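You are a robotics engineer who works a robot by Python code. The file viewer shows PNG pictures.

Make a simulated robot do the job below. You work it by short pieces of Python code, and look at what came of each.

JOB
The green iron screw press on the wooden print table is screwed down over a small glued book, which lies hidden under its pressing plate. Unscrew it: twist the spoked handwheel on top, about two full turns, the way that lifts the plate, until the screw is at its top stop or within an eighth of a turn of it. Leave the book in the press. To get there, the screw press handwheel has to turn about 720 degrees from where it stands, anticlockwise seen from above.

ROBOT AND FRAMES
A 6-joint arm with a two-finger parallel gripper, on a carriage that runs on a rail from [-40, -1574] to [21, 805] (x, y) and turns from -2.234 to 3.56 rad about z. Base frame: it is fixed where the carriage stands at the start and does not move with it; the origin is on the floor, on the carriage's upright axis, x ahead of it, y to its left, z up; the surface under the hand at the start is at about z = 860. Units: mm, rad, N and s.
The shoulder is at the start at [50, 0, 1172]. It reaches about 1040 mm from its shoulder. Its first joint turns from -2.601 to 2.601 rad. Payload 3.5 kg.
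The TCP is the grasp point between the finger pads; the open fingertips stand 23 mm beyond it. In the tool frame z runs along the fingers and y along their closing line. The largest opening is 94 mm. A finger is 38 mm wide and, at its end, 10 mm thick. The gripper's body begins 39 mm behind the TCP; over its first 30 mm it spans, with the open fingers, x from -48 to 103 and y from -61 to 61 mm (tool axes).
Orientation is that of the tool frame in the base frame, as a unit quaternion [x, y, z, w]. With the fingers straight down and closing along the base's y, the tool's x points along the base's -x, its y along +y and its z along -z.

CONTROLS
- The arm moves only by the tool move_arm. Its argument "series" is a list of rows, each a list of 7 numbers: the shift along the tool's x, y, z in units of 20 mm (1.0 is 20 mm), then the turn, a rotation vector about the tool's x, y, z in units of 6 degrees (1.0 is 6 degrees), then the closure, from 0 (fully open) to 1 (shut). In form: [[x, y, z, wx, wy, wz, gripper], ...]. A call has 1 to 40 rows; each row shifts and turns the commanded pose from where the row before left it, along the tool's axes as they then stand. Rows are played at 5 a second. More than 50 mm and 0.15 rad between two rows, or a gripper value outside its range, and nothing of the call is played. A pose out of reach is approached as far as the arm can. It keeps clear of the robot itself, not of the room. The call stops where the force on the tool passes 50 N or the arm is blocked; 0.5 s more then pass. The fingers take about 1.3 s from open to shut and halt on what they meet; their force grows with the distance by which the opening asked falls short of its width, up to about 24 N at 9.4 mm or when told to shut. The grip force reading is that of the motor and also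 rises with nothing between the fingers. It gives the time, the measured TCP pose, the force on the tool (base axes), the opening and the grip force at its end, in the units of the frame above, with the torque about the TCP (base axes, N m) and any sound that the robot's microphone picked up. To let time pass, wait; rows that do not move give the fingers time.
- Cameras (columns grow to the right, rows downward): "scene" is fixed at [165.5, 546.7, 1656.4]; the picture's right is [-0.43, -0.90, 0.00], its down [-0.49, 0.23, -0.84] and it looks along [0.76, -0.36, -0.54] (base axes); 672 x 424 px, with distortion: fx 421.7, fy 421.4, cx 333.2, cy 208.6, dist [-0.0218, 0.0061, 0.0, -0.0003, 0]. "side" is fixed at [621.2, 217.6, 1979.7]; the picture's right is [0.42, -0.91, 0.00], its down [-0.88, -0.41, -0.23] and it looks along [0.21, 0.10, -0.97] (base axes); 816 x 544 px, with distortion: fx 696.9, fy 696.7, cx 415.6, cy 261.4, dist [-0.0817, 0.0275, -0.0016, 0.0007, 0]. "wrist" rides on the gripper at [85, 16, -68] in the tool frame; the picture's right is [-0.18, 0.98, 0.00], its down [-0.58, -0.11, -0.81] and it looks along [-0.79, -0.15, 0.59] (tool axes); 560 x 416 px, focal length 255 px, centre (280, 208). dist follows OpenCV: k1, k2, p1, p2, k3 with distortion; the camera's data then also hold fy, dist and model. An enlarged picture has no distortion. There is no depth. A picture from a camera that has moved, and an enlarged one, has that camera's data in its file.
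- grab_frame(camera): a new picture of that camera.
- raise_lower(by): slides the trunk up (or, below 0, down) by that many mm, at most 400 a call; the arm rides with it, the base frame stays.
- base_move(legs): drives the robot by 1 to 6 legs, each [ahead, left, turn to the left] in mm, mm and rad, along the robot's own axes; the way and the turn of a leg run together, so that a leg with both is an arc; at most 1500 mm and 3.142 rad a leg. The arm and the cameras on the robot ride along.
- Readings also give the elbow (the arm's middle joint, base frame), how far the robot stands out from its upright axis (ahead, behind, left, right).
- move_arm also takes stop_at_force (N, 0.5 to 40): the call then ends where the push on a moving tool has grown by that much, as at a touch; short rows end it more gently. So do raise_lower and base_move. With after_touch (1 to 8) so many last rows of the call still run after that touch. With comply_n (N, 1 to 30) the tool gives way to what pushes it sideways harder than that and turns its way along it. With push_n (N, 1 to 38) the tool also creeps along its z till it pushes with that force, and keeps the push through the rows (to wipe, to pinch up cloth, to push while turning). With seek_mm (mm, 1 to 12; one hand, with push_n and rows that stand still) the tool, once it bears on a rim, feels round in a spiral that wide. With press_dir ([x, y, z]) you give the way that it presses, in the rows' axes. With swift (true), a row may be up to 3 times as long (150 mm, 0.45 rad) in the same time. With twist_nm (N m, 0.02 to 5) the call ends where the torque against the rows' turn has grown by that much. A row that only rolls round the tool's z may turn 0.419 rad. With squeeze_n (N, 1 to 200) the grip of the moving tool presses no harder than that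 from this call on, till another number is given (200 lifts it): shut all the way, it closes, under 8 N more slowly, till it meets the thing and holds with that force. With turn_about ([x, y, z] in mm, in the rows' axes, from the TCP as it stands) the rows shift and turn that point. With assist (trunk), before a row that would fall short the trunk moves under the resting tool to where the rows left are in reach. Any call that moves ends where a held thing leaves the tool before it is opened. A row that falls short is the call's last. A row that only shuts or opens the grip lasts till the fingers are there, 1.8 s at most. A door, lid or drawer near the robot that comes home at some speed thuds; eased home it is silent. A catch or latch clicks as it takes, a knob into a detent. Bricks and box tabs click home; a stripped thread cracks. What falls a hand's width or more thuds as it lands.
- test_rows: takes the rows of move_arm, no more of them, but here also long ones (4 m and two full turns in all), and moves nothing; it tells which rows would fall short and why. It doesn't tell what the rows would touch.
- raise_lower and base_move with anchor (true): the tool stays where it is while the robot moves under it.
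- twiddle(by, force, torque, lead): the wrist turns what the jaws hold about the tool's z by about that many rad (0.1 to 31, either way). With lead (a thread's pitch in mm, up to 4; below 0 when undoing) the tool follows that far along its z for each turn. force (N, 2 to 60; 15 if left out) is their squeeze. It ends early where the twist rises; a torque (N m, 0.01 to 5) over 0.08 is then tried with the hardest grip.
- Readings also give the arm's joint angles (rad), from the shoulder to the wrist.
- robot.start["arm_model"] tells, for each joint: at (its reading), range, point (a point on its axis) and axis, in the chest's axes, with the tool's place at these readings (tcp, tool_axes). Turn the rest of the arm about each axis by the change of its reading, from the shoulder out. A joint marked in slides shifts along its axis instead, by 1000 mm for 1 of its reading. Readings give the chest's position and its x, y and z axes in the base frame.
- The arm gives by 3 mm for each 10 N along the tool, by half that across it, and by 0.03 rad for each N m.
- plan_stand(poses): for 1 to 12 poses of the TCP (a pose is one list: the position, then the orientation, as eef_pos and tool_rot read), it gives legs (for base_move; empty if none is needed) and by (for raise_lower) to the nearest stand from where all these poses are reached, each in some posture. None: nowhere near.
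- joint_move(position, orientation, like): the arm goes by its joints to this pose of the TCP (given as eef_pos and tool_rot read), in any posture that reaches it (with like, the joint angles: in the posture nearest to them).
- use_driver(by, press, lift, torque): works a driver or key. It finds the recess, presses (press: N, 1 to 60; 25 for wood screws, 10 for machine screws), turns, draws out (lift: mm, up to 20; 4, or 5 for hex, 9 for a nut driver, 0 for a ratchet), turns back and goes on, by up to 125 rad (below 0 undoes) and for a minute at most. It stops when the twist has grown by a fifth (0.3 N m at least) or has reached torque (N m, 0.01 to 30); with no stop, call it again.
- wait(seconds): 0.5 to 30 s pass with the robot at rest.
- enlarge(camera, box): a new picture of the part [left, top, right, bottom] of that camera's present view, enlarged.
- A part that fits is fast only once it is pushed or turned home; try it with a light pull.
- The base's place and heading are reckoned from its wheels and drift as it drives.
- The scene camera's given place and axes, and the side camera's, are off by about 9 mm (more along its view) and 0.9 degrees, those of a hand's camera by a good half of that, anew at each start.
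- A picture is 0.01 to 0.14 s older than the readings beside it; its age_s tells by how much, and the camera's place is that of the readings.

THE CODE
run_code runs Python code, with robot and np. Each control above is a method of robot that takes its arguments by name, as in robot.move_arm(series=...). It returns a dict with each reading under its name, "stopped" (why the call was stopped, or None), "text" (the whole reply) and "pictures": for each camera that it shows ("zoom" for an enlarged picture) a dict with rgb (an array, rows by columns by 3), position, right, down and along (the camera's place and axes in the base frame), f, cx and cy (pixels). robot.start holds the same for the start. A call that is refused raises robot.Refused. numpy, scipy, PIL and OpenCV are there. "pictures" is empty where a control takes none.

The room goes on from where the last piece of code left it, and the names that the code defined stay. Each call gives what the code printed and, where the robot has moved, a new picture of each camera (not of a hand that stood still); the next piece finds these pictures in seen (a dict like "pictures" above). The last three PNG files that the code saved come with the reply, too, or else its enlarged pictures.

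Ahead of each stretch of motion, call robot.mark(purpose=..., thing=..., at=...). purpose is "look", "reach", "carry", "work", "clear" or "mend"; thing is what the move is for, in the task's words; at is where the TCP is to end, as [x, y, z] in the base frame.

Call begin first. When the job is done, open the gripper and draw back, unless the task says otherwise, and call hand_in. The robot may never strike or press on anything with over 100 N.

Request:
begin()

```text
The code runs in /workdir/runs/start0.
time: 0.0
eef_pos: [622.8, 420.3, 999.3]
tool_rot: [0.0, 1.0, -0.001, 0.001]
force: [-0.3, 0.3, 0.5]
ft_torque: [0.0, 0.02, 0.0]
grip_width: 94.3
finger_force: 0.0
joint angles: [-0.634, 0.0, 0.155, 0.155, 0.0, -1.571, 0.634]
elbow: [543.9, 362.7, 1172.4]
trunk travel left (down, up): [-697.0, 273.0]
robot x, y, heading: [0.2, -3.8, -0.004]
stands out: [674.0, 219.0, 1018.0, 1787.0]
chest position: [0.1, 0.1, 1171.8]
chest axes: [[1.0, 0.0, 0.0], [0.0, 1.0, 0.0], [0.0, 0.0, 1.0]]
at 0 s; pictures: scene, wrist, side
```

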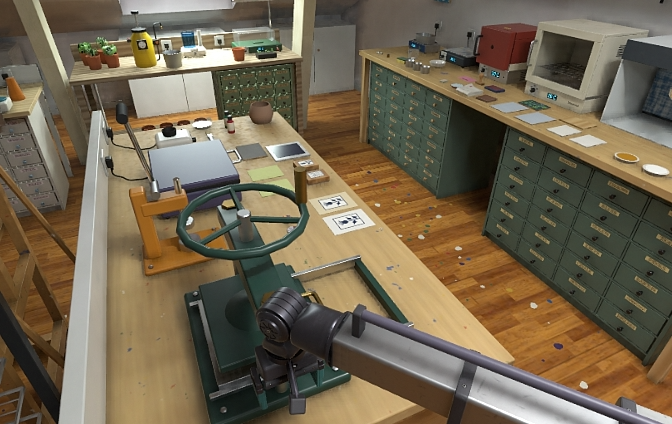

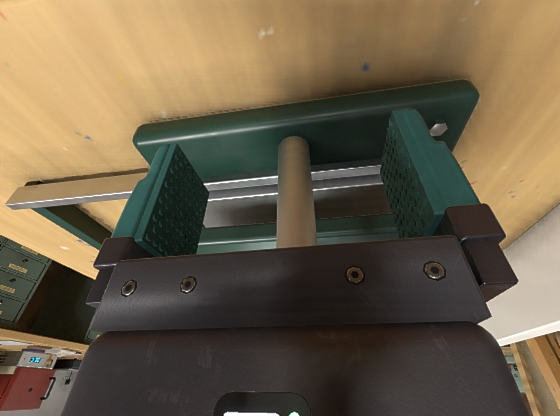

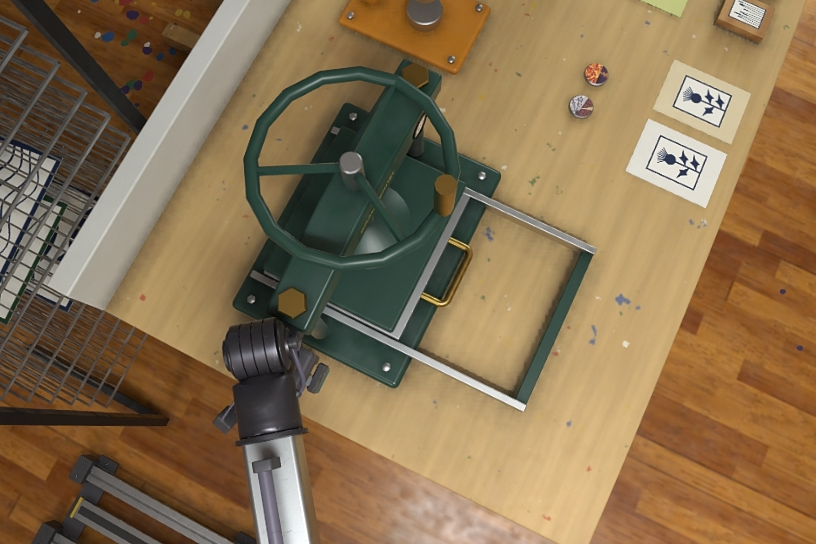

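```python
import json
s=robot.start
print({k:v for k,v in s.items() if k not in('pictures','text')})
for c,p in s['pictures'].items():
    print(c,{k:(v if k!='rgb' else v.shape) for k,v in p.items()})
from PIL import Image
z1=robot.enlarge(camera='scene',box=[160,140,340,280])
z2=robot.enlarge(camera='side',box=[225,45,505,295])
for i,z in enumerate([z1,z2]):
    p=z['pictures']['zoom']
    print({k:(v if k!='rgb' else v.shape) for k,v in p.items()})
    Image.fromarray(p['rgb']).save(f'z{i}.png')
```

```text
{'stopped': None, 'time': 0.0, 'eef_pos': [622.8, 420.3, 999.3], 'tool_rot': [0.0, 1.0, -0.001, 0.001], 'force': [-0.3, 0.3, 0.5], 'ft_torque': [0.0, 0.02, 0.0], 'grip_width': 94.3, 'finger_force': 0.0, 'joint angles': [-0.634, 0.0, 0.155, 0.155, 0.0, -1.571, 0.634], 'elbow': [543.9, 362.7, 1172.4], 'trunk travel left (down, up)': [-697.0, 273.0], 'robot x, y, heading': [0.2, -3.8, -0.004], 'stands out': [674.0, 219.0, 1018.0, 1787.0], 'chest position': [0.1, 0.1, 1171.8], 'chest axes': [[1.0, 0.0, 0.0], [0.0, 1.0, 0.0], [0.0, 0.0, 1.0]], 'arm_model': {'at': [-0.63425, 0.0, 0.15533, 0.15533, 0.0, -1.57062, 0.63425], 'range': [[-2.56563, 2.56563], [0.0, 0.0], [0.0, 0.24435], [0.0, 0.24435], [-2.86234, 2.86234], [-2.00713, 2.00713], [-3.00197, 3.00197]], 'point': [[50.0, 0.0, -110.0], [50.0, 0.0, 0.0], [400.6, 257.9, 0.0], [541.8, 361.7, 0.0], [541.8, 361.7, 0.0], [622.4, 421.0, 0.0], [622.4, 421.0, -65.0]], 'axis': [[0.0, 0.0, -1.0], [0.0, 0.0, 0.0], [0.8056, 0.5925, 0.0], [0.8056, 0.5925, 0.0], [0.8056, 0.5925, 0.0], [0.5925, -0.8056, 0.0001], [0.0001, 0.0, -1.0]], 'slides': [False, False, True, True, False, False, False], 'tcp': [622.4, 421.0, -172.0], 'tool_axes': [[-1.0, 0.0, -0.0001], [0.0, 1.0, 0.0], [0.0001, 0.0, -1.0]]}}
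scene {'position': array([ 165.5,  546.7, 1656.4]), 'right': array([-0.4273, -0.9041,  0.    ]), 'down': array([-0.4915,  0.2323, -0.8393]), 'along': array([ 0.7589, -0.3586, -0.5436]), 'f': 421.7, 'cx': 333.2, 'cy': 208.6, 'fy': 421.4, 'dist': array([-0.0218,  0.0061,  0.    , -0.0003,  0.    ]), 'model': 'radial', 'age_s': 0.018, 'rgb': (424, 672, 3)}
wrist {'position': array([ 536.6,  437.2, 1067.9]), 'right': array([ 0.1835,  0.983 , -0.0023]), 'down': array([ 0.581 , -0.1066,  0.8069]), 'along': array([ 0.7929, -0.1495, -0.5907]), 'f': 255.3, 'cx': 280.0, 'cy': 208.0, 'age_s': 0.02, 'rgb': (416, 560, 3)}
side {'position': array([ 621.2,  217.6, 1979.7]), 'right': array([ 0.4196, -0.9077,  0.    ]), 'down': array([-0.8827, -0.408 , -0.2334]), 'along': array([ 0.2119,  0.0979, -0.9724]), 'f': 696.9, 'cx': 415.6, 'cy': 261.4, 'fy': 696.7, 'dist': array([-0.0817,  0.0275, -0.0016,  0.0007,  0.    ]), 'model': 'radial', 'age_s': 0.021, 'rgb': (544, 816, 3)}
{'position': array([ 165.5,  546.7, 1656.4]), 'right': array([-0.4273, -0.9041,  0.    ]), 'down': array([-0.4915,  0.2323, -0.8393]), 'along': array([ 0.7589, -0.3586, -0.5436]), 'f': 1266.5, 'cx': 586.7, 'cy': 206.9, 'age_s': 0.018, 'rgb': (422, 672, 3)}
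{'position': array([ 621.2,  217.6, 1979.7]), 'right': array([ 0.4196, -0.9077,  0.    ]), 'down': array([-0.8827, -0.408 , -0.2334]), 'along': array([ 0.2119,  0.0979, -0.9724]), 'f': 1492.4, 'cx': 518.3, 'cy': 469.1, 'age_s': 0.021, 'rgb': (542, 816, 3)}
at 0 s; pictures: z0.png, z1.png
```

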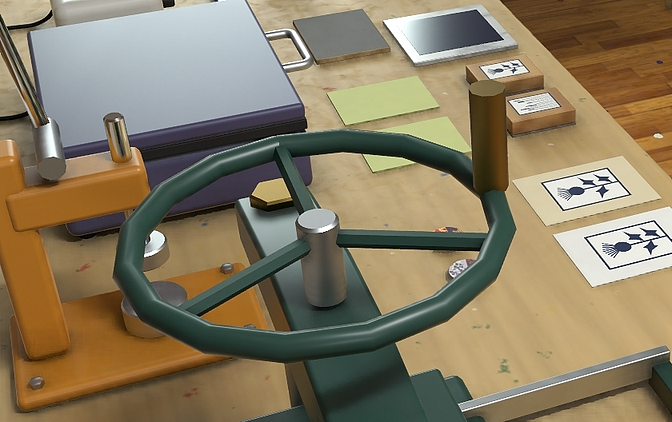

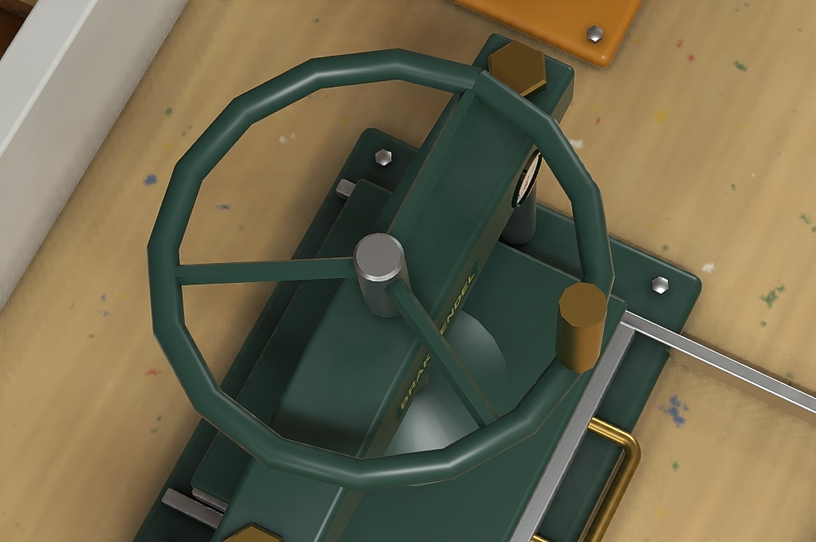

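```python
import cv2
def ray(p,u,v):
    if 'dist' in p and p.get('dist') is not None:
        K=np.array([[p['f'],0,p['cx']],[0,p.get('fy',p['f']),p['cy']],[0,0,1]])
        x,y=cv2.undistortPoints(np.array([[[u,v]]],float),K,np.array(p['dist']))[0,0]
    else:
        x,y=(u-p['cx'])/p['f'],(v-p['cy'])/p['f']
    d=np.array(p['along'])+x*np.array(p['right'])+y*np.array(p['down'])
    return np.array(p['position'],float),d/np.linalg.norm(d)
def tri(*rs):
    A=np.zeros((3,3));b=np.zeros(3)
    for o,d in rs:
        M=np.eye(3)-np.outer(d,d);A+=M;b+=M@o
    X=np.linalg.solve(A,b)
    return X,[float(np.linalg.norm(np.cross(X-o,d))) for o,d in rs]
def proj(p,X):
    q=np.array(X,float)-p['position']
    c=np.array([q@p['right'],q@p['down'],q@p['along']])
    if 'dist' in p:
        K=np.array([[p['f'],0,p['cx']],[0,p.get('fy',p['f']),p['cy']],[0,0,1]])
        return cv2.projectPoints(c[None],np.zeros(3),np.zeros(3),K,np.array(p['dist']))[0][0,0]
    return np.array([p['cx']+p['f']*c[0]/c[2],p['cy']+p['f']*c[1]/c[2]])
def onz(r,z):
    o,d=r;return o+d*(z-o[2])/d[2]
A=z1['pictures']['zoom'];B=z2['pictures']['zoom']
print('hub top',tri(ray(A,316.5,219),ray(B,379,255)))
print('knob top',tri(ray(A,487,89),ray(B,582,304)))
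print('nut far',tri(ray(A,273,190),ray(B,517,66)))
za=robot.enlarge(camera='scene',box=[265,155,335,215])['pictures']['zoom']
zb=robot.enlarge(camera='side',box=[395,155,495,235])['pictures']['zoom']
zc=robot.enlarge(camera='scene',box=[170,240,420,424])['pictures']['zoom']
for i,p in enumerate([za,zb,zc]):
    print({k:(v if k!='rgb' else v.shape) for k,v in p.items() if k in('f','cx','cy','rgb')})
    Image.fromarray(p['rgb']).save(f'z{i}.png')
```

```text
hub top (array([ 867.85952194,  414.29860224, 1200.30601188]), [3.6964996472519767, 3.696499647251816])
knob top (array([ 864.76907442,  292.60298261, 1269.95037126]), [3.6229755060844737, 3.6229755060845155])
nut far (array([1043.55625144,  411.18827506, 1122.05455147]), [3.6500476443299554, 3.6500476443300083])
{'f': 2963.4, 'cx': 569.3, 'cy': 377.2, 'rgb': (422, 672, 3)}
{'f': 4707.7, 'cx': 208.6, 'cy': 720.4, 'rgb': (542, 816, 3)}
{'f': 958.6, 'cx': 423.4, 'cy': -71.5, 'rgb': (422, 672, 3)}
at 0 s; pictures: z0.png, z1.png, z2.png
```

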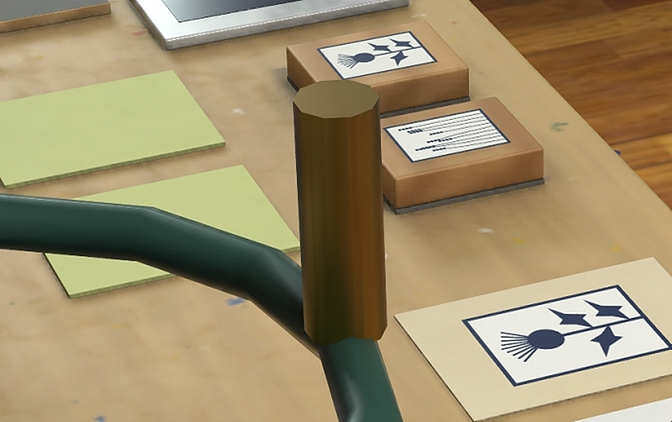

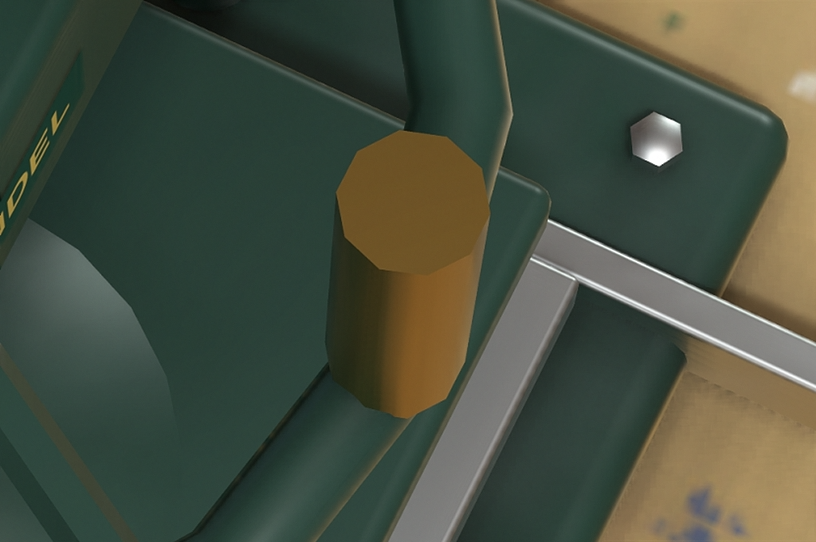

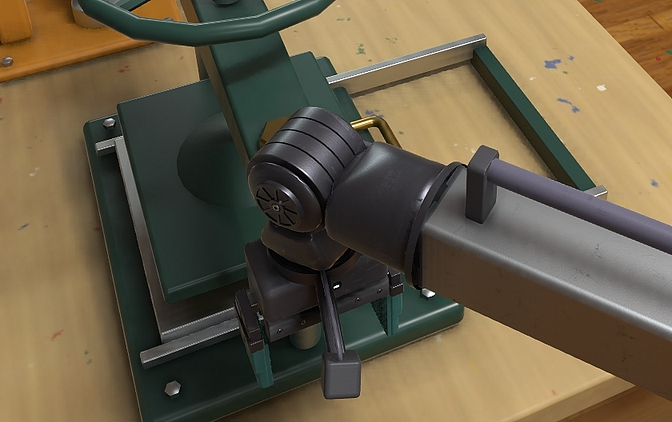

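```python
from scipy.spatial.transform import Rotation as R
zd=robot.enlarge(camera='side',box=[190,270,370,450])['pictures']['zoom']
ze=robot.enlarge(camera='scene',box=[230,270,370,424])['pictures']['zoom']
for i,p in enumerate([zd,ze]):
    print({k:(v if k!='rgb' else v.shape) for k,v in p.items() if k in('f','cx','cy','rgb')})
    Image.fromarray(p['rgb']).save(f'z{i}.png')
print('knob top',tri(ray(za,336,99),ray(zb,413,202)))
def Rtool(tilt,yaw=0):
    t=np.radians(tilt)
    M=np.array([[-np.cos(t),0,-np.sin(t)],[0,1,0],[np.sin(t),0,-np.cos(t)]]).T
    return R.from_euler('z',yaw,degrees=True)*R.from_matrix(M)
C=np.array([868,414.])
for tilt in (25,35,45):
    poses=[[C[0]+135*np.cos(a),C[1]+135*np.sin(a),1250]+list(Rtool(tilt).as_quat()) for a in np.linspace(0,2*np.pi,9)[:-1]]
    print(tilt,robot.plan_stand(poses=[[float(x) for x in p] for p in poses])['text'])
print(robot.test_rows(series=[[1.5,0,0,0,0,0,0]]+[[0,0,-1,0,0,0,0]]*13)['text'])
```

```text
{'f': 2061.2, 'cx': 814.4, 'cy': -25.7, 'rgb': (542, 816, 3)}
{'f': 1145.6, 'cx': 426.6, 'cy': -167.1, 'rgb': (422, 672, 3)}
knob top (array([ 864.64296505,  292.21920883, 1270.54692214]), [3.2281055466572086, 3.228105546657036])
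25 legs: None
by: None
35 legs: None
by: None
45 legs: None
by: None
would fall short: row 2, 3, 4, 5, 6, 7, 8, 9, 10, 11, 12, 13, 14 (row 2: the arm can't take that pose from this posture; short by 21.0 mm and 0.0 rad; no clear posture reaches the last pose from here; with assist the robot looks for a place from which the rows are in reach)
at 0 s; pictures: scene, wrist, side, z0.png, z1.png
```

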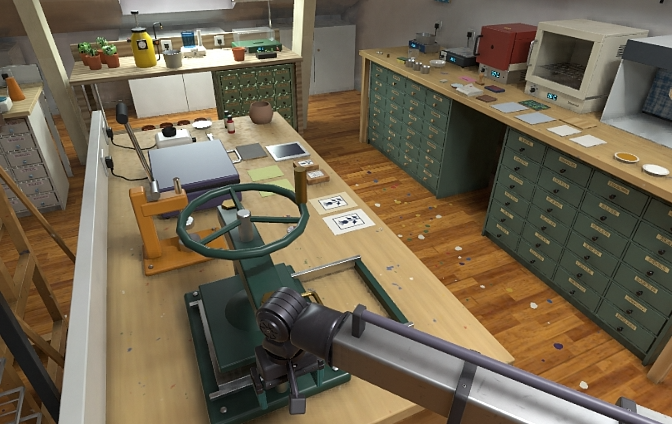

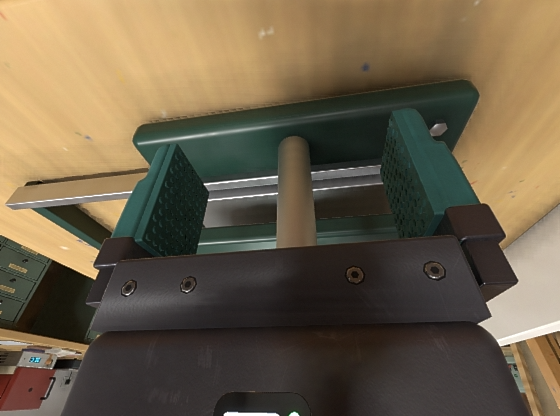

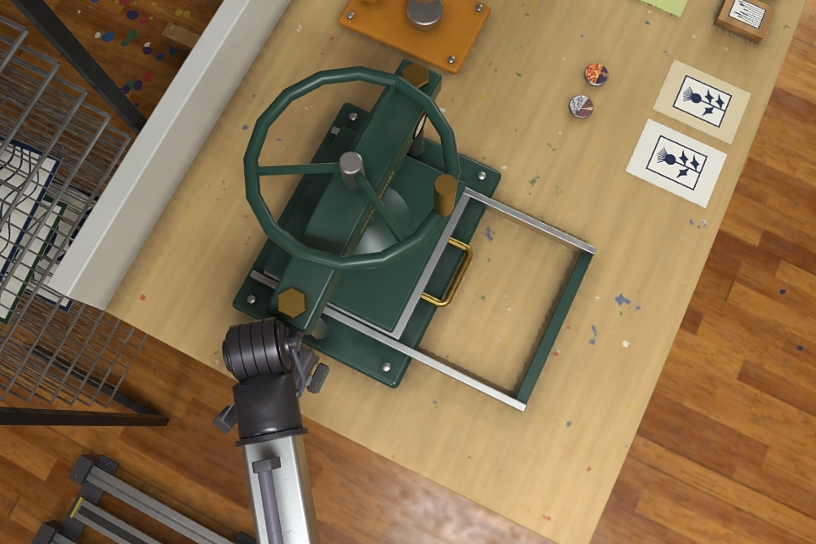

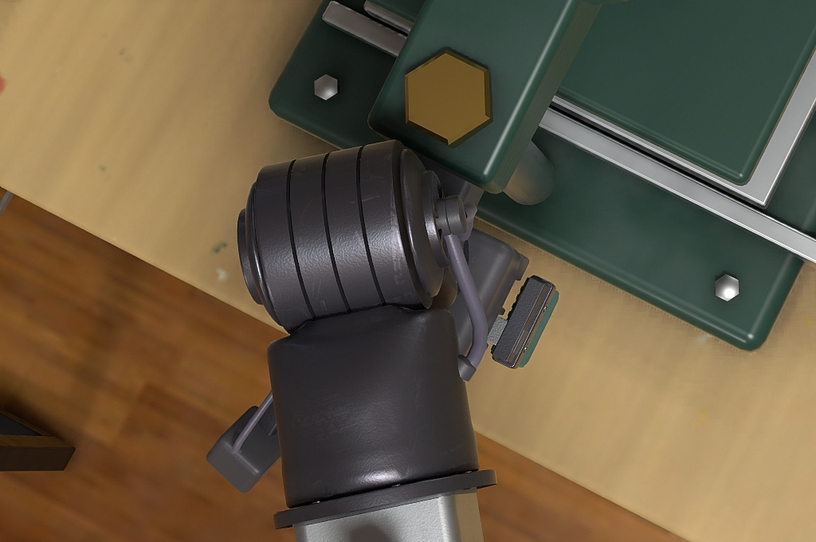

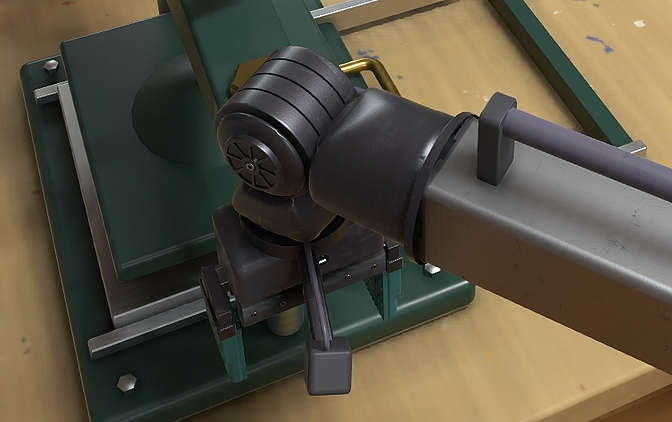

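```python
for z in (1110,1122):
    print(z,'nut',onz(ray(zd,448,98),z),'corners',onz(ray(zd,368,123),z),onz(ray(zd,497,193),z))
print('cam top',tri(ray(zd,237,455),ray(ze,328,349)))
print('pitch hub +y',tri(ray(zd,243,258),ray(ze,250,166)))
print('bolt near left',tri(ray(zd,326,87),ray(ze,126,381)))
print('bolt near right',tri(ray(zd,727,286),ray(ze,432,266)))
for z in (1040,1070,1090):
    print('body corner',z,onz(ray(zd,528,258),z))
for tilt in (0,25,35,45,60):
  for x in (746,868,940,990,1010,1040):
    r=robot.plan_stand(poses=[[x,414.,1250.]+[float(v) for v in Rtool(tilt).as_quat()]])
    print(tilt,x,r['text'].replace('\n',' '))
print(robot.test_rows(series=[[0,0,-0.1,0,0,0,0]]*10)['text'])
```

```text
1110 nut [ 695.55924292  424.59105296 1110.        ] corners [ 671.61629908  450.62094404 1110.        ] [ 667.97404573  387.13714587 1110.        ]
1122 nut [ 694.5332444   421.73501911 1122.        ] corners [ 670.92066198  447.40575337 1122.        ] [ 667.32866393  384.79789584 1122.        ]
cam top (array([ 522.89209803,  439.44519481, 1085.06445276]), [2.3580196415820143, 2.358019641582064])
pitch hub +y (array([ 598.37012055,  453.88070842, 1159.18614354]), [3.6326137220650763, 3.632613722065029])
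bolt near left (array([691.8934396 , 540.56870991, 876.46222307]), [2.702073430472028, 2.702073430471927])
bolt near right (array([686.67818638, 297.93574731, 872.58817353]), [2.0492661631890923, 2.0492661631891718])
body corner 1040 [ 651.23227843  374.63394018 1040.        ]
body corner 1070 [ 650.27349547  369.62061868 1070.        ]
body corner 1090 [ 649.63430682  366.27840436 1090.        ]
0 746 legs: None by: None
0 868 legs: None by: None
0 940 legs: None by: None
0 990 legs: None by: None
0 1010 legs: None by: None
0 1040 legs: None by: None
25 746 legs: None by: None
25 868 legs: None by: None
25 940 legs: None by: None
25 990 legs: None by: None
25 1010 legs: None by: None
25 1040 legs: None by: None
35 746 legs: None by: None
35 868 legs: None by: None
35 940 legs: None by: None
35 990 legs: None by: None
35 1010 legs: None by: None
35 1040 legs: None by: None
45 746 legs: [[1.2, 48.1, 0.0]] by: 200.0
45 868 legs: [[8.2, 319.0, 0.0]] by: 200.0
45 940 legs: [[8.2, 319.0, 0.0]] by: 200.0
45 990 legs: [[8.9, 349.8, 0.0]] by: 200.0
45 1010 legs: None by: None
45 1040 legs: None by: None
60 746 legs: None by: None
60 868 legs: None by: None
60 940 legs: None by: None
60 990 legs: None by: None
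60 1010 legs: None by: None
60 1040 legs: None by: None
would fall short: row 2, 4, 6, 8, 10 (row 2: the arm can't take that pose from this posture; short by 4.0 mm and 0.0 rad; no clear posture reaches the last pose from here; with assist the robot looks for a place from which the rows are in reach)
at 0 s; pictures: scene, wrist, side
```

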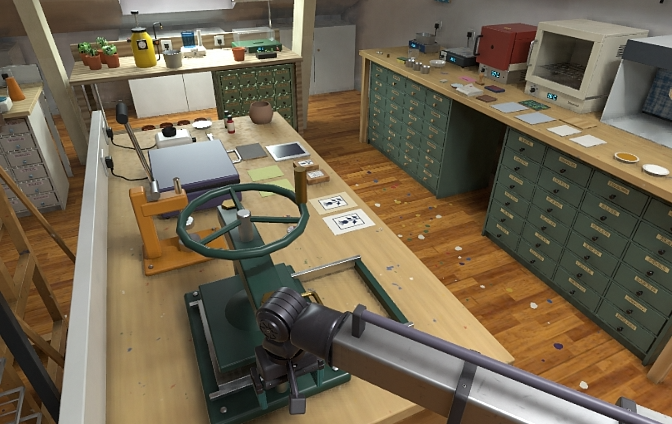

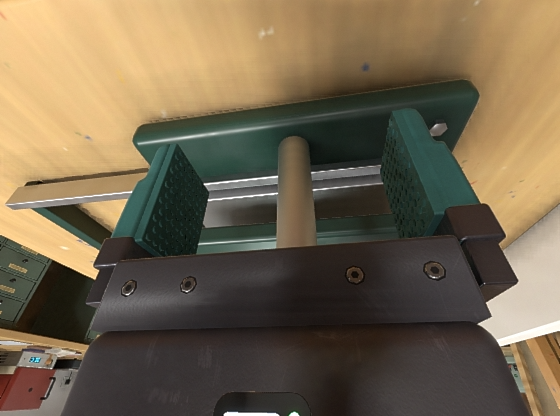

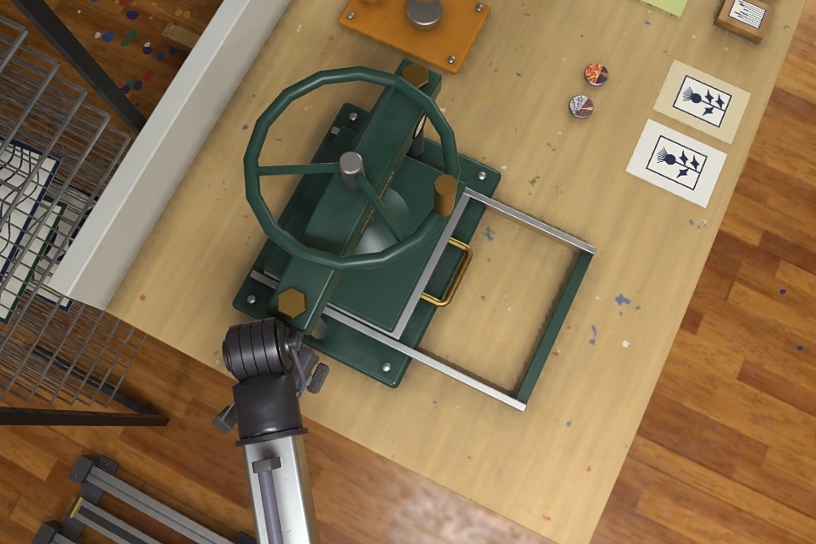

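```python
def mkrows(p0,R0,poses,g):
    rows=[];p=np.array(p0,float);Q=R0
    for i,(p1,R1) in enumerate(poses):
        sh=Q.inv().apply(np.array(p1)-p)/20
        w=np.degrees((Q.inv()*R1).as_rotvec())/6
        rows.append([float(x) for x in sh]+[float(x) for x in w]+[float(g[i] if hasattr(g,'__len__') else g)])
        p=np.array(p1,float);Q=R1
    return rows
def show(r):
    print({k:v for k,v in r.items() if k not in('pictures','text','chest axes','stands out')})
p0=np.array(s['eef_pos']);R0=R.from_quat(s['tool_rot'])
d=np.array([.8056,.5925,0])
print(robot.test_rows(series=mkrows(p0,R0,[(p0+d*10*k,R0) for k in range(1,22)],0))['text'])
L=172.0;zw=p0[2]+L
N=12;poses=[]
for k in range(1,N+1):
    u=k/N;e=u*u*(3-2*u)
    t=33*e
    poses.append((np.array([p0[0]-10*np.sin(np.pi*e**.7)+ 0*e,p0[1]+(295-p0[1])*e**1.6,zw-L*np.cos(np.radians(t))]),Rtool(t)))
rows1=mkrows(p0,R0,poses,0)
print(np.round(rows1,2))
print(robot.test_rows(series=rows1)['text'])
S=s['pictures']
print('print corners',tri(ray(S['scene'],375,224),ray(S['side'],708,207)),tri(ray(S['scene'],335,235),ray(S['side'],626,170)))
```

```text
would fall short: row 17, 18, 19, 20, 21 (row 17: joint 2, 3 at its end (1 is at the shoulder); short by 11.0 mm and 0.0 rad; no clear posture reaches the last pose from here; with assist the robot looks for a place from which the rows are in reach)
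[[ 0.1  -0.01 -0.   -0.02 -0.09  0.    0.  ]
 [ 0.14 -0.09 -0.01  0.   -0.3   0.    0.  ]
 [ 0.13 -0.22 -0.03  0.   -0.45  0.    0.  ]
 [ 0.09 -0.4  -0.07  0.   -0.57  0.    0.  ]
 [ 0.01 -0.59 -0.11  0.   -0.64  0.    0.  ]
 [-0.06 -0.76 -0.14  0.   -0.68  0.    0.  ]
 [-0.13 -0.88 -0.16  0.   -0.68  0.    0.  ]
 [-0.18 -0.93 -0.17  0.   -0.64  0.    0.  ]
 [-0.19 -0.9  -0.16  0.   -0.57  0.    0.  ]
 [-0.17 -0.77 -0.13  0.   -0.45  0.    0.  ]
 [-0.12 -0.53 -0.09  0.   -0.3   0.    0.  ]
 [-0.05 -0.2  -0.03  0.   -0.11  0.    0.  ]]
every row is in reach
print corners (array([1179.34319124,  -92.23281069,  822.62640545]), [0.5977652484300997, 0.5977652484299384]) (array([1179.02587524,   63.4655963 ,  825.59857671]), [2.0778599301873637, 2.077859930187142])
at 0 s; pictures: scene, wrist, side
```

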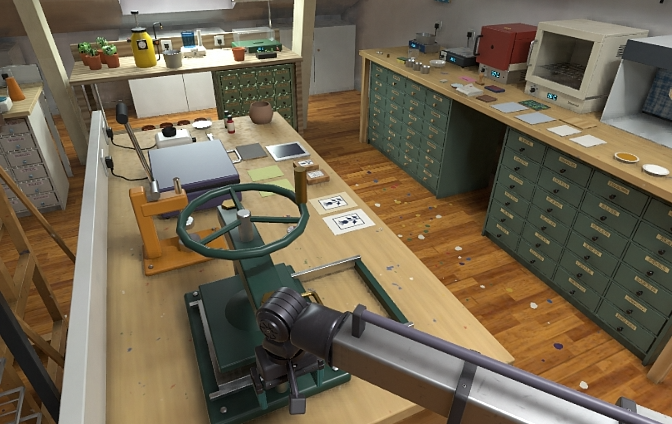

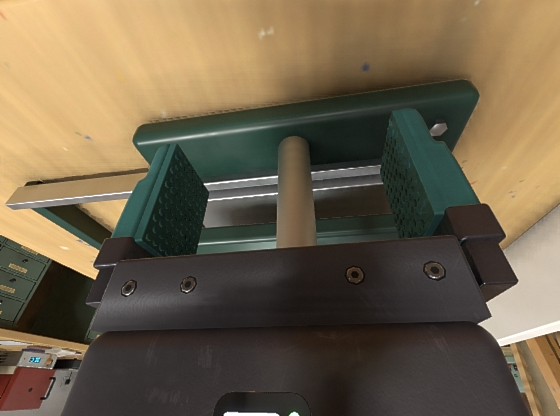

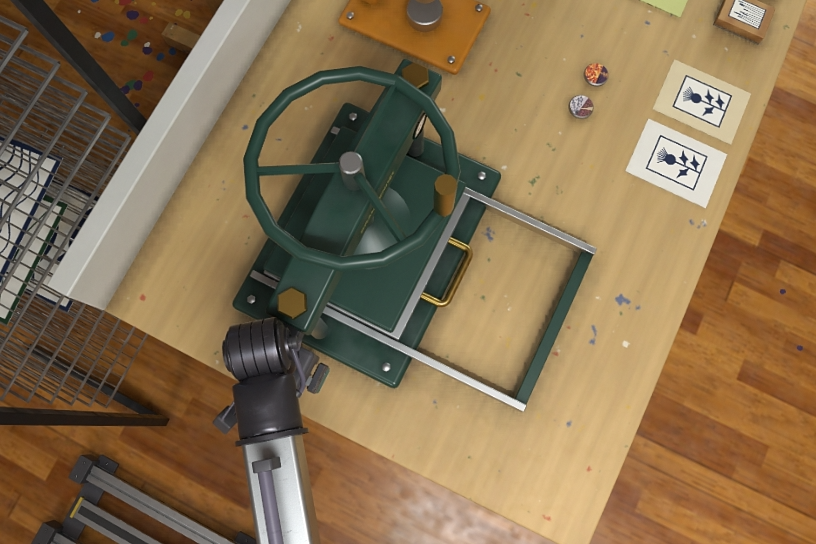

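```python
robot.mark(purpose='reach',thing='screw press handwheel knob',at=[865,293,1258])
r=robot.move_arm(series=rows1);show(r)
r1=r
zf=robot.enlarge(camera='side',box=[270,310,430,470])['pictures']['zoom']
zg=robot.enlarge(camera='scene',box=[290,270,430,410])['pictures']['zoom']
for i,p in enumerate([zf,zg]):
    Image.fromarray(p['rgb']).save(f'z{i}.png')
```

```text
{'stopped': None, 'time': 2.8, 'eef_pos': [622.5, 294.7, 1028.1], 'tool_rot': [-0.003, 0.959, 0.003, 0.282], 'force': [-1.0, -0.2, 0.4], 'ft_torque': [-0.01, 0.01, 0.02], 'grip_width': 94.3, 'finger_force': 0.0, 'joint angles': [-0.552, 0.0, 0.082, 0.082, -0.321, -1.089, 0.627], 'elbow': [444.3, 241.5, 1170.4], "joints allow a turn about the tool's z of": [2.269, -3.491], 'trunk travel left (down, up)': [-697.0, 273.0], 'robot x, y, heading': [0.2, -3.8, -0.004], 'chest position': [0.1, -0.0, 1171.8]}
at 3 s; pictures: scene, wrist, side, z0.png, z1.png
```

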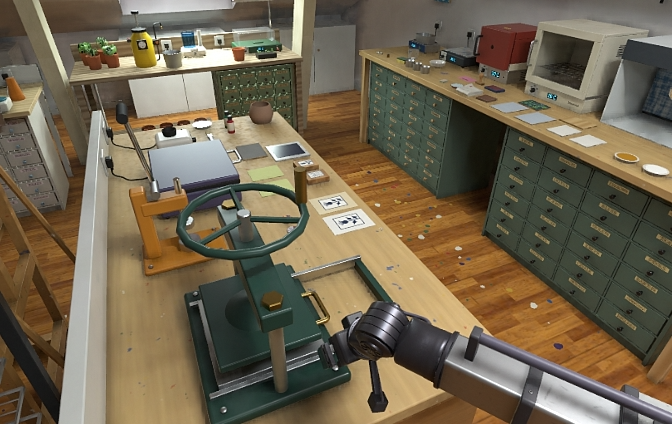

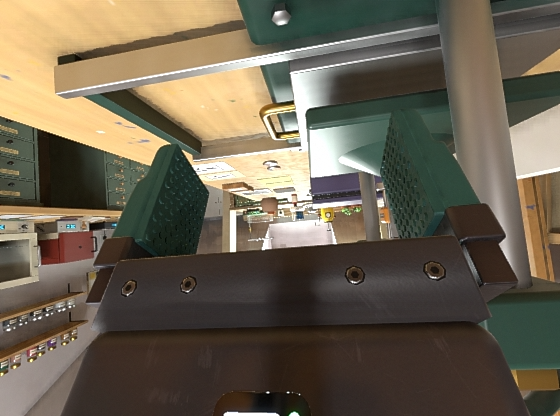

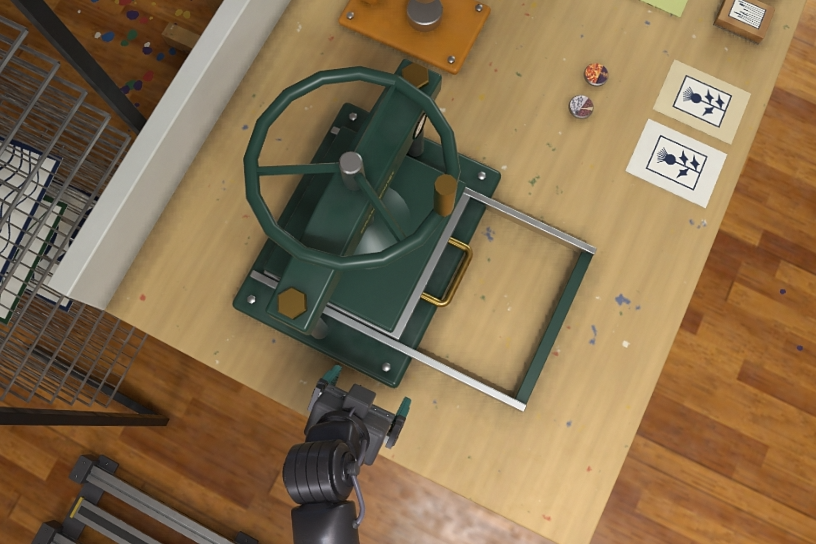

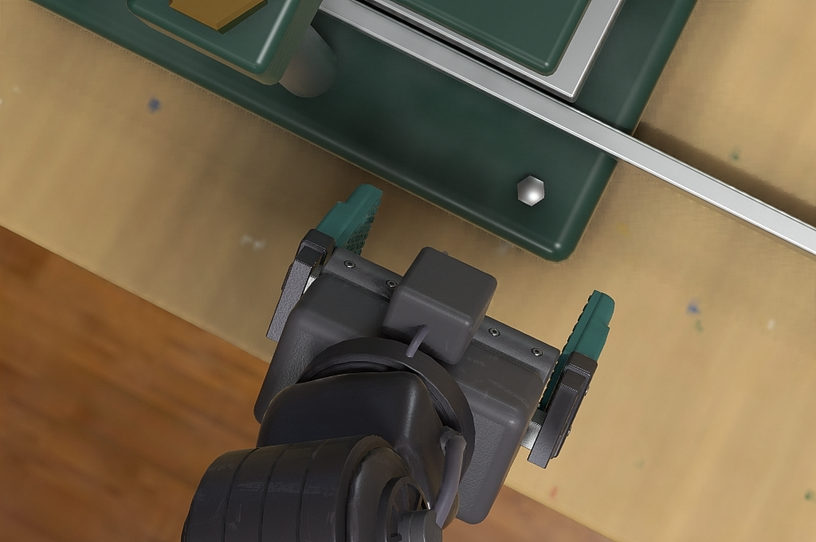

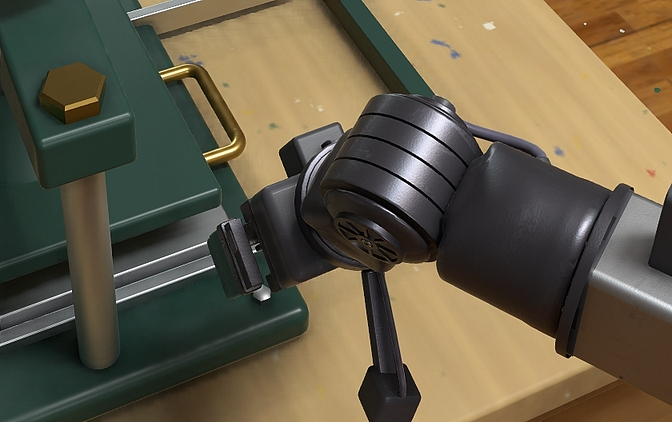

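```python
W1=s['pictures']['wrist'];W2=seen['wrist']
zh=robot.enlarge(camera='scene',box=[260,160,440,330])['pictures']['zoom']
zi=robot.enlarge(camera='side',box=[440,40,780,280])['pictures']['zoom']
zj=robot.enlarge(camera='wrist',box=[40,0,340,220])['pictures']['zoom']
for i,p in enumerate([zh,zi,zj]):
    im=Image.fromarray(p['rgb']);im.resize((im.width*2,im.height*2),Image.LANCZOS).save(f'z{i}.png')
```

```text
at 3 s; pictures: z0.png, z1.png, z2.png
```

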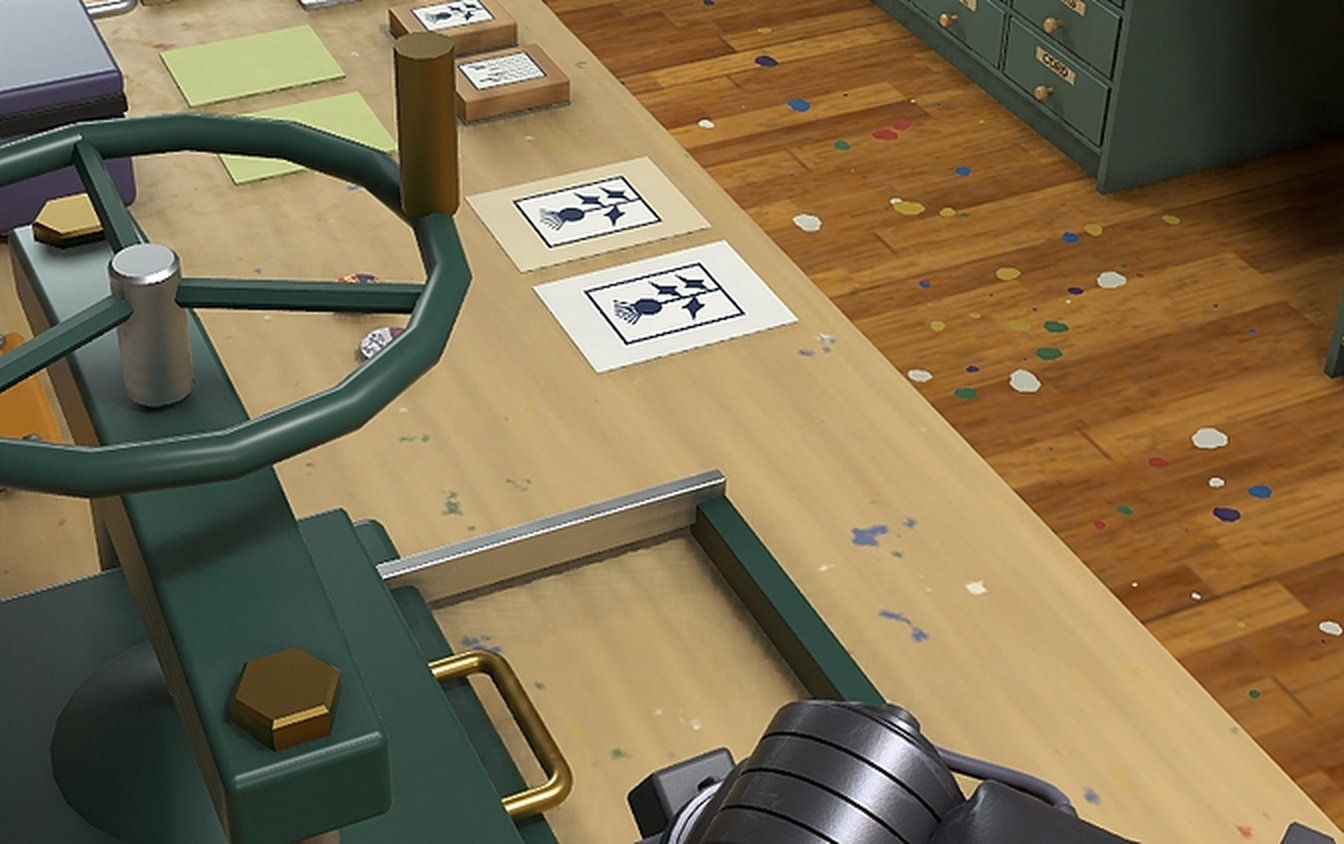

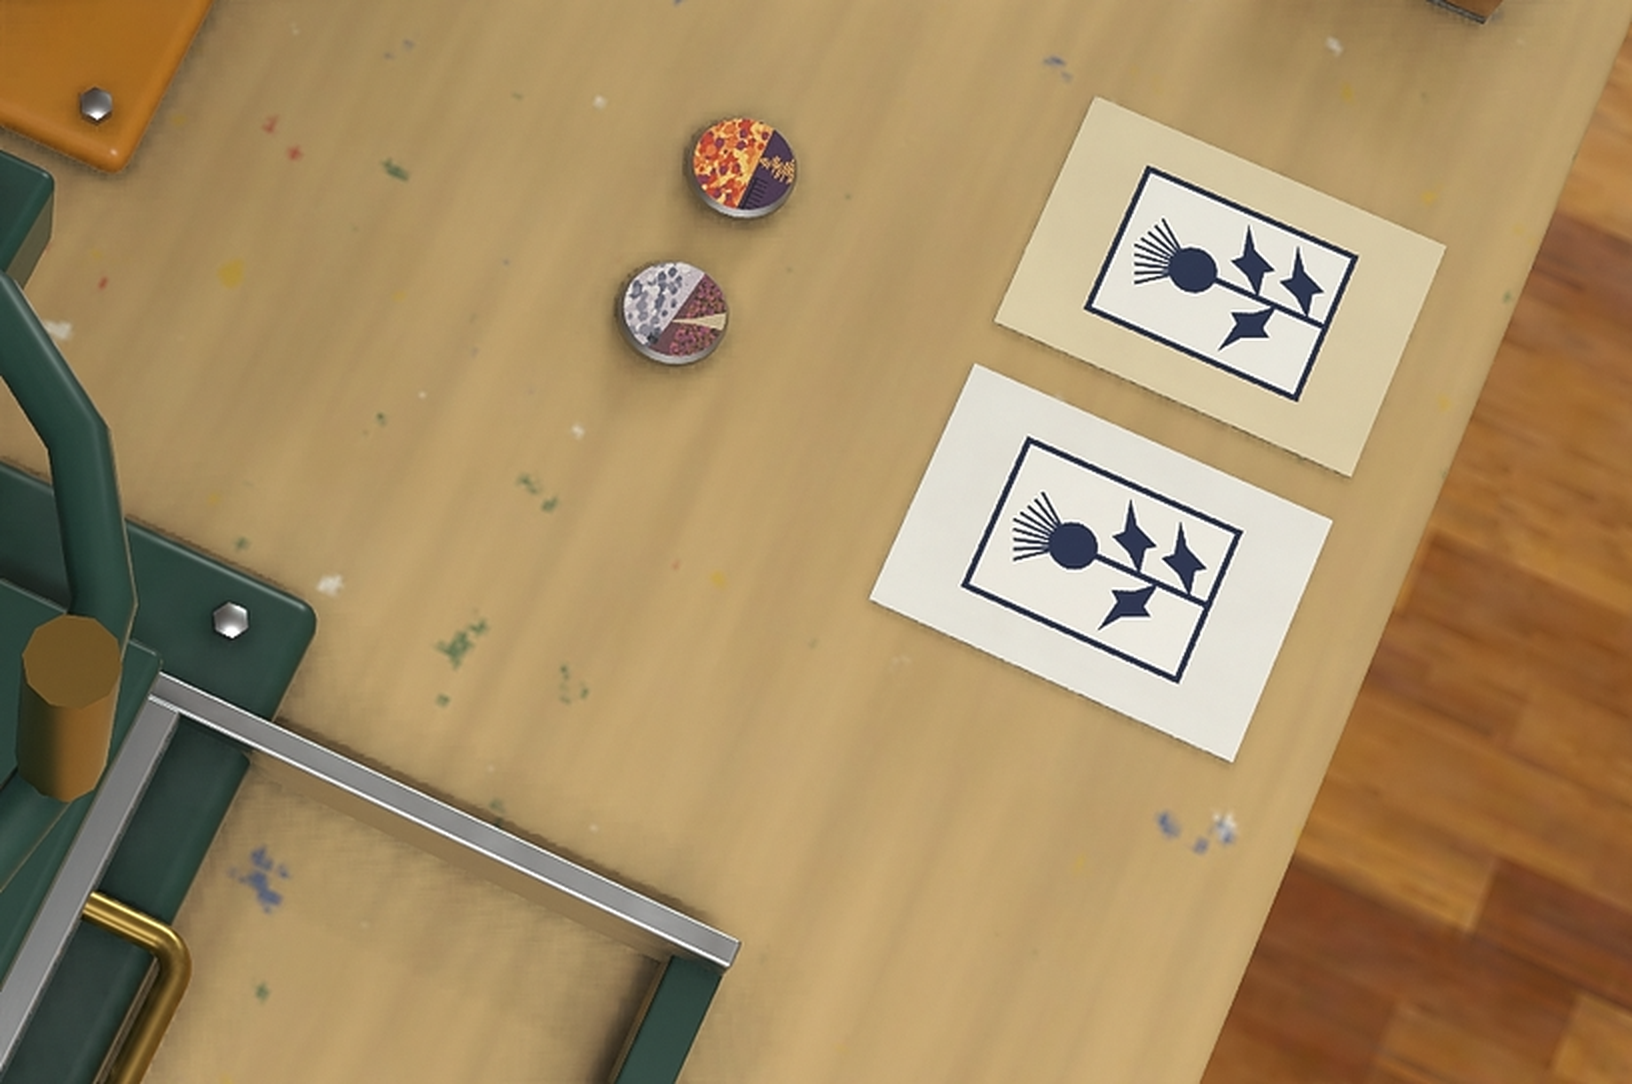

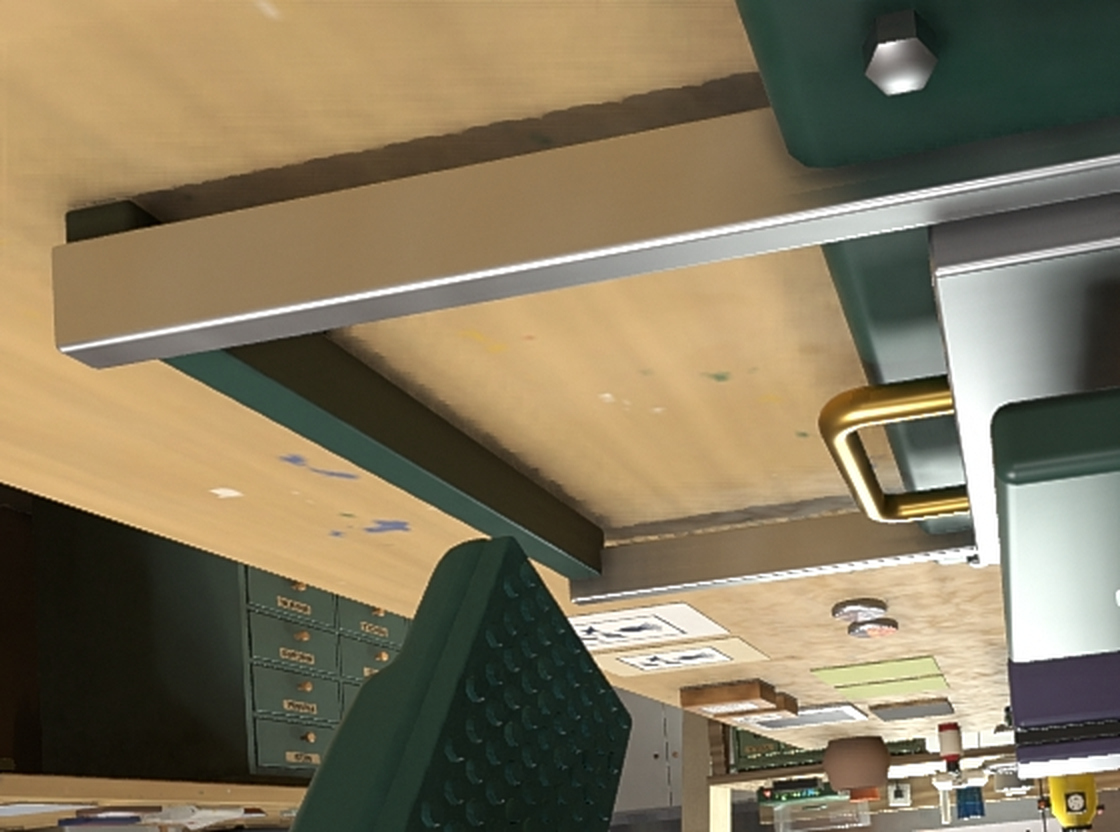

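```python
from scipy.optimize import least_squares
h=lambda u,v:((u+.5)/2-.5,(v+.5)/2-.5)
SD=S['side'];SC=S['scene']
obs={ # name:[(cam,pic,(u,v),sigma px)]
'T_p1':[('c',zh,h(597,373),1),('s',zi,h(869,599),1),('w',zj,h(686,602),1.5)],
'T_p2':[('c',zh,h(798,320),1),('s',zi,h(1232,762),1)],
'T_p3':[('c',zh,h(725,239),1),('s',zi,h(1333,520),1)],
'T_p4':[('c',zh,h(532,286),1),('s',zi,h(975,363),1),('w',zj,h(731,633),1.5)],
'T_p5':[('c',zh,h(465,197),1),('s',zi,h(1096,96),1),('w',zj,h(769,657),1.5)],
'T_p6':[('c',zh,h(648,156),1),('s',zi,h(1446,246),1)],
'T_white':[('c',zh,h(976,588),1),('s',SD,(625,344),.8),('w',zj,h(226,492),1.5)],
'T_blue':[('c',zh,h(868,535),1.5),('s',SD,(622,300),1),('w',zj,h(390,526),2)],
'T_green':[('c',zh,h(540,685),1),('s',zi,h(262,992),1),('w',zj,h(802,434),1.5)],
'T_b1':[('s',zf,(153,104),1.5),('w',W1,(366,67),1)],
'T_w1':[('s',zf,(252,241),2),('w',W1,(265,33),1.5)],
'T_b2':[('s',zf,(694,308),2),('w',W1,(88,138),1.5)],
'boltR':[('s',zf,(531,189),1),('w',zj,h(900,66),1.5),('c',ze,(432,266),2)],
'boltL':[('s',zd,(326,86),1),('w',W1,(438,130),1.5),('c',ze,(126,381),1)],
'railfar':[('s',zi,h(729,966),1),('c',zh,h(725,480),1),('w',zj,h(571,598),1.5)],
'railnear':[('s',SD,(523,410),1),('w',zj,h(58,349),1.5),('w',W1,(6,204),1.5)],
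'hub':[('c',A,(316.5,219),1),('s',B,(379,255),1)],
'knob':[('c',za,(336,99),1.5),('s',zb,(413,202),2)],
'nutfar':[('c',A,(273,190),1.5),('s',B,(517,66),1)],
'nutnear':[('c',zh,h(286,685),1),('s',zd,(448,97),1)],
}
def corr(p,x):
    M=np.array([p['right'],p['down'],p['along']]).T
    M2=M@R.from_rotvec(x[3:]).as_matrix()
    q=dict(p);q['position']=np.array(p['position'])+M@x[:3];q['right'],q['down'],q['along']=M2.T
    return q
def BA(obs,extra=None):
    names=list(obs)
    X0=[tri(*[ray(p,*uv) for c,p,uv,sg in obs[n]])[0] for n in names]
    x0=np.concatenate([np.zeros(18),[860],np.ravel(X0)])
    def f(x):
        cs={'c':x[0:6],'s':x[6:12],'w':x[12:18]};P=dict(zip(names,x[19:].reshape(-1,3)));res=[]
        for n in names:
            for c,p,uv,sg in obs[n]: res+=list((proj(corr(p,cs[c]),P[n])-uv)/sg)
            if n.startswith('T_'): res.append((P[n][2]-x[18])/.7)
        for c,k in (('c',1),('s',1),('w',.55)):
            res+=list(cs[c]/(k*np.array([5,5,9,.009,.009,.009])))
        res.append((x[18]-860)/4)
        res.append((P['nutfar'][2]-P['nutnear'][2])/1)
        res+=list(((P['nutfar']+P['nutnear'])/2-P['hub'])[:2]/1)
        if extra: res+=extra(cs,P)
        return np.array(res)
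    o=least_squares(f,x0,x_scale='jac',loss='soft_l1')
    x=o.x;cov=np.linalg.inv(o.jac.T@o.jac)
    cs={'c':x[0:6],'s':x[6:12],'w':x[12:18]};P=dict(zip(names,x[19:].reshape(-1,3)))
    sd=dict(zip(names,np.sqrt(np.diag(cov))[19:].reshape(-1,3)))
    print('cost',o.cost,'table',x[18])
    for c in cs: print(c,np.round(cs[c][:3],1),np.round(np.degrees(cs[c][3:]),2))
    for n in names:
        if not n.startswith('T_'): print(n,np.round(P[n],1),np.round(sd[n],1))
    return cs,P
cs,P=BA(obs)
```

```text
cost 6.43273925348746 table 856.8249762284767
c [-2.5 -6.9 -7.1] [ 0.24  0.08 -0.05]
s [1.  3.2 0.8] [-0.03 -0.19 -0.07]
w [-0.2 -1.  -3.2] [-0.47 -0.22 -0.19]
boltR [682.2 298.7 893. ] [2.5 2.8 2.1]
boltL [687.6 538.8 893.8] [2.6 3.1 2.9]
railfar [985.3  72.3 894.2] [4.1 3.7 2.8]
railnear [708.8  79.5 896. ] [3.  3.5 2.1]
hub [ 860.4  413.8 1215.4] [2.9 3.  3.2]
knob [ 856.9  293.3 1285.8] [3.1 2.8 3.5]
nutfar [1031.4  410.8 1140.6] [3.7 3.5 3.1]
nutnear [ 689.2  417.4 1140.7] [2.4 2.7 3. ]
at 3 s; pictures: none, as the robot has not moved
```

```python
robot.mark(purpose='reach',thing='screw press handwheel knob',at=[857,293,1262])
r=robot.raise_lower(by=234);show(r)
if not r['stopped']:
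    r=robot.base_move(legs=[[9.0,355,0]],anchor=True);show(r)
```

```text
{'stopped': None, 'time': 5.8, 'eef_pos': [623.1, 295.7, 1261.4], 'tool_rot': [-0.003, 0.96, 0.002, 0.281], 'force': [0.0, 0.5, 0.4], 'ft_torque': [0.0, -0.03, -0.01], 'grip_width': 94.3, 'finger_force': 0.2, 'joint angles': [-0.552, 0.0, 0.082, 0.082, -0.321, -1.089, 0.627], 'elbow': [444.1, 237.9, 1408.0], 'trunk travel left (down, up)': [-931.0, 39.0], 'robot x, y, heading': [0.2, -3.8, -0.004], 'chest position': [0.2, 0.5, 1406.8]}
{'stopped': None, 'time': 13.6, 'eef_pos': [622.3, 296.8, 1260.5], 'tool_rot': [0.0, 0.959, 0.001, 0.283], 'force': [0.0, -0.5, -0.1], 'ft_torque': [-0.03, 0.03, 0.02], 'grip_width': 94.3, 'finger_force': 0.1, 'joint angles': [0.127, 0.0, 0.037, 0.037, 0.086, -1.004, -0.155], 'elbow': [431.8, 309.0, 1405.5], 'trunk travel left (down, up)': [-931.0, 39.0], 'robot x, y, heading': [13.8, 361.1, -0.004], 'chest position': [8.0, 361.7, 1406.3]}
at 14 s; pictures: scene, wrist, side
```

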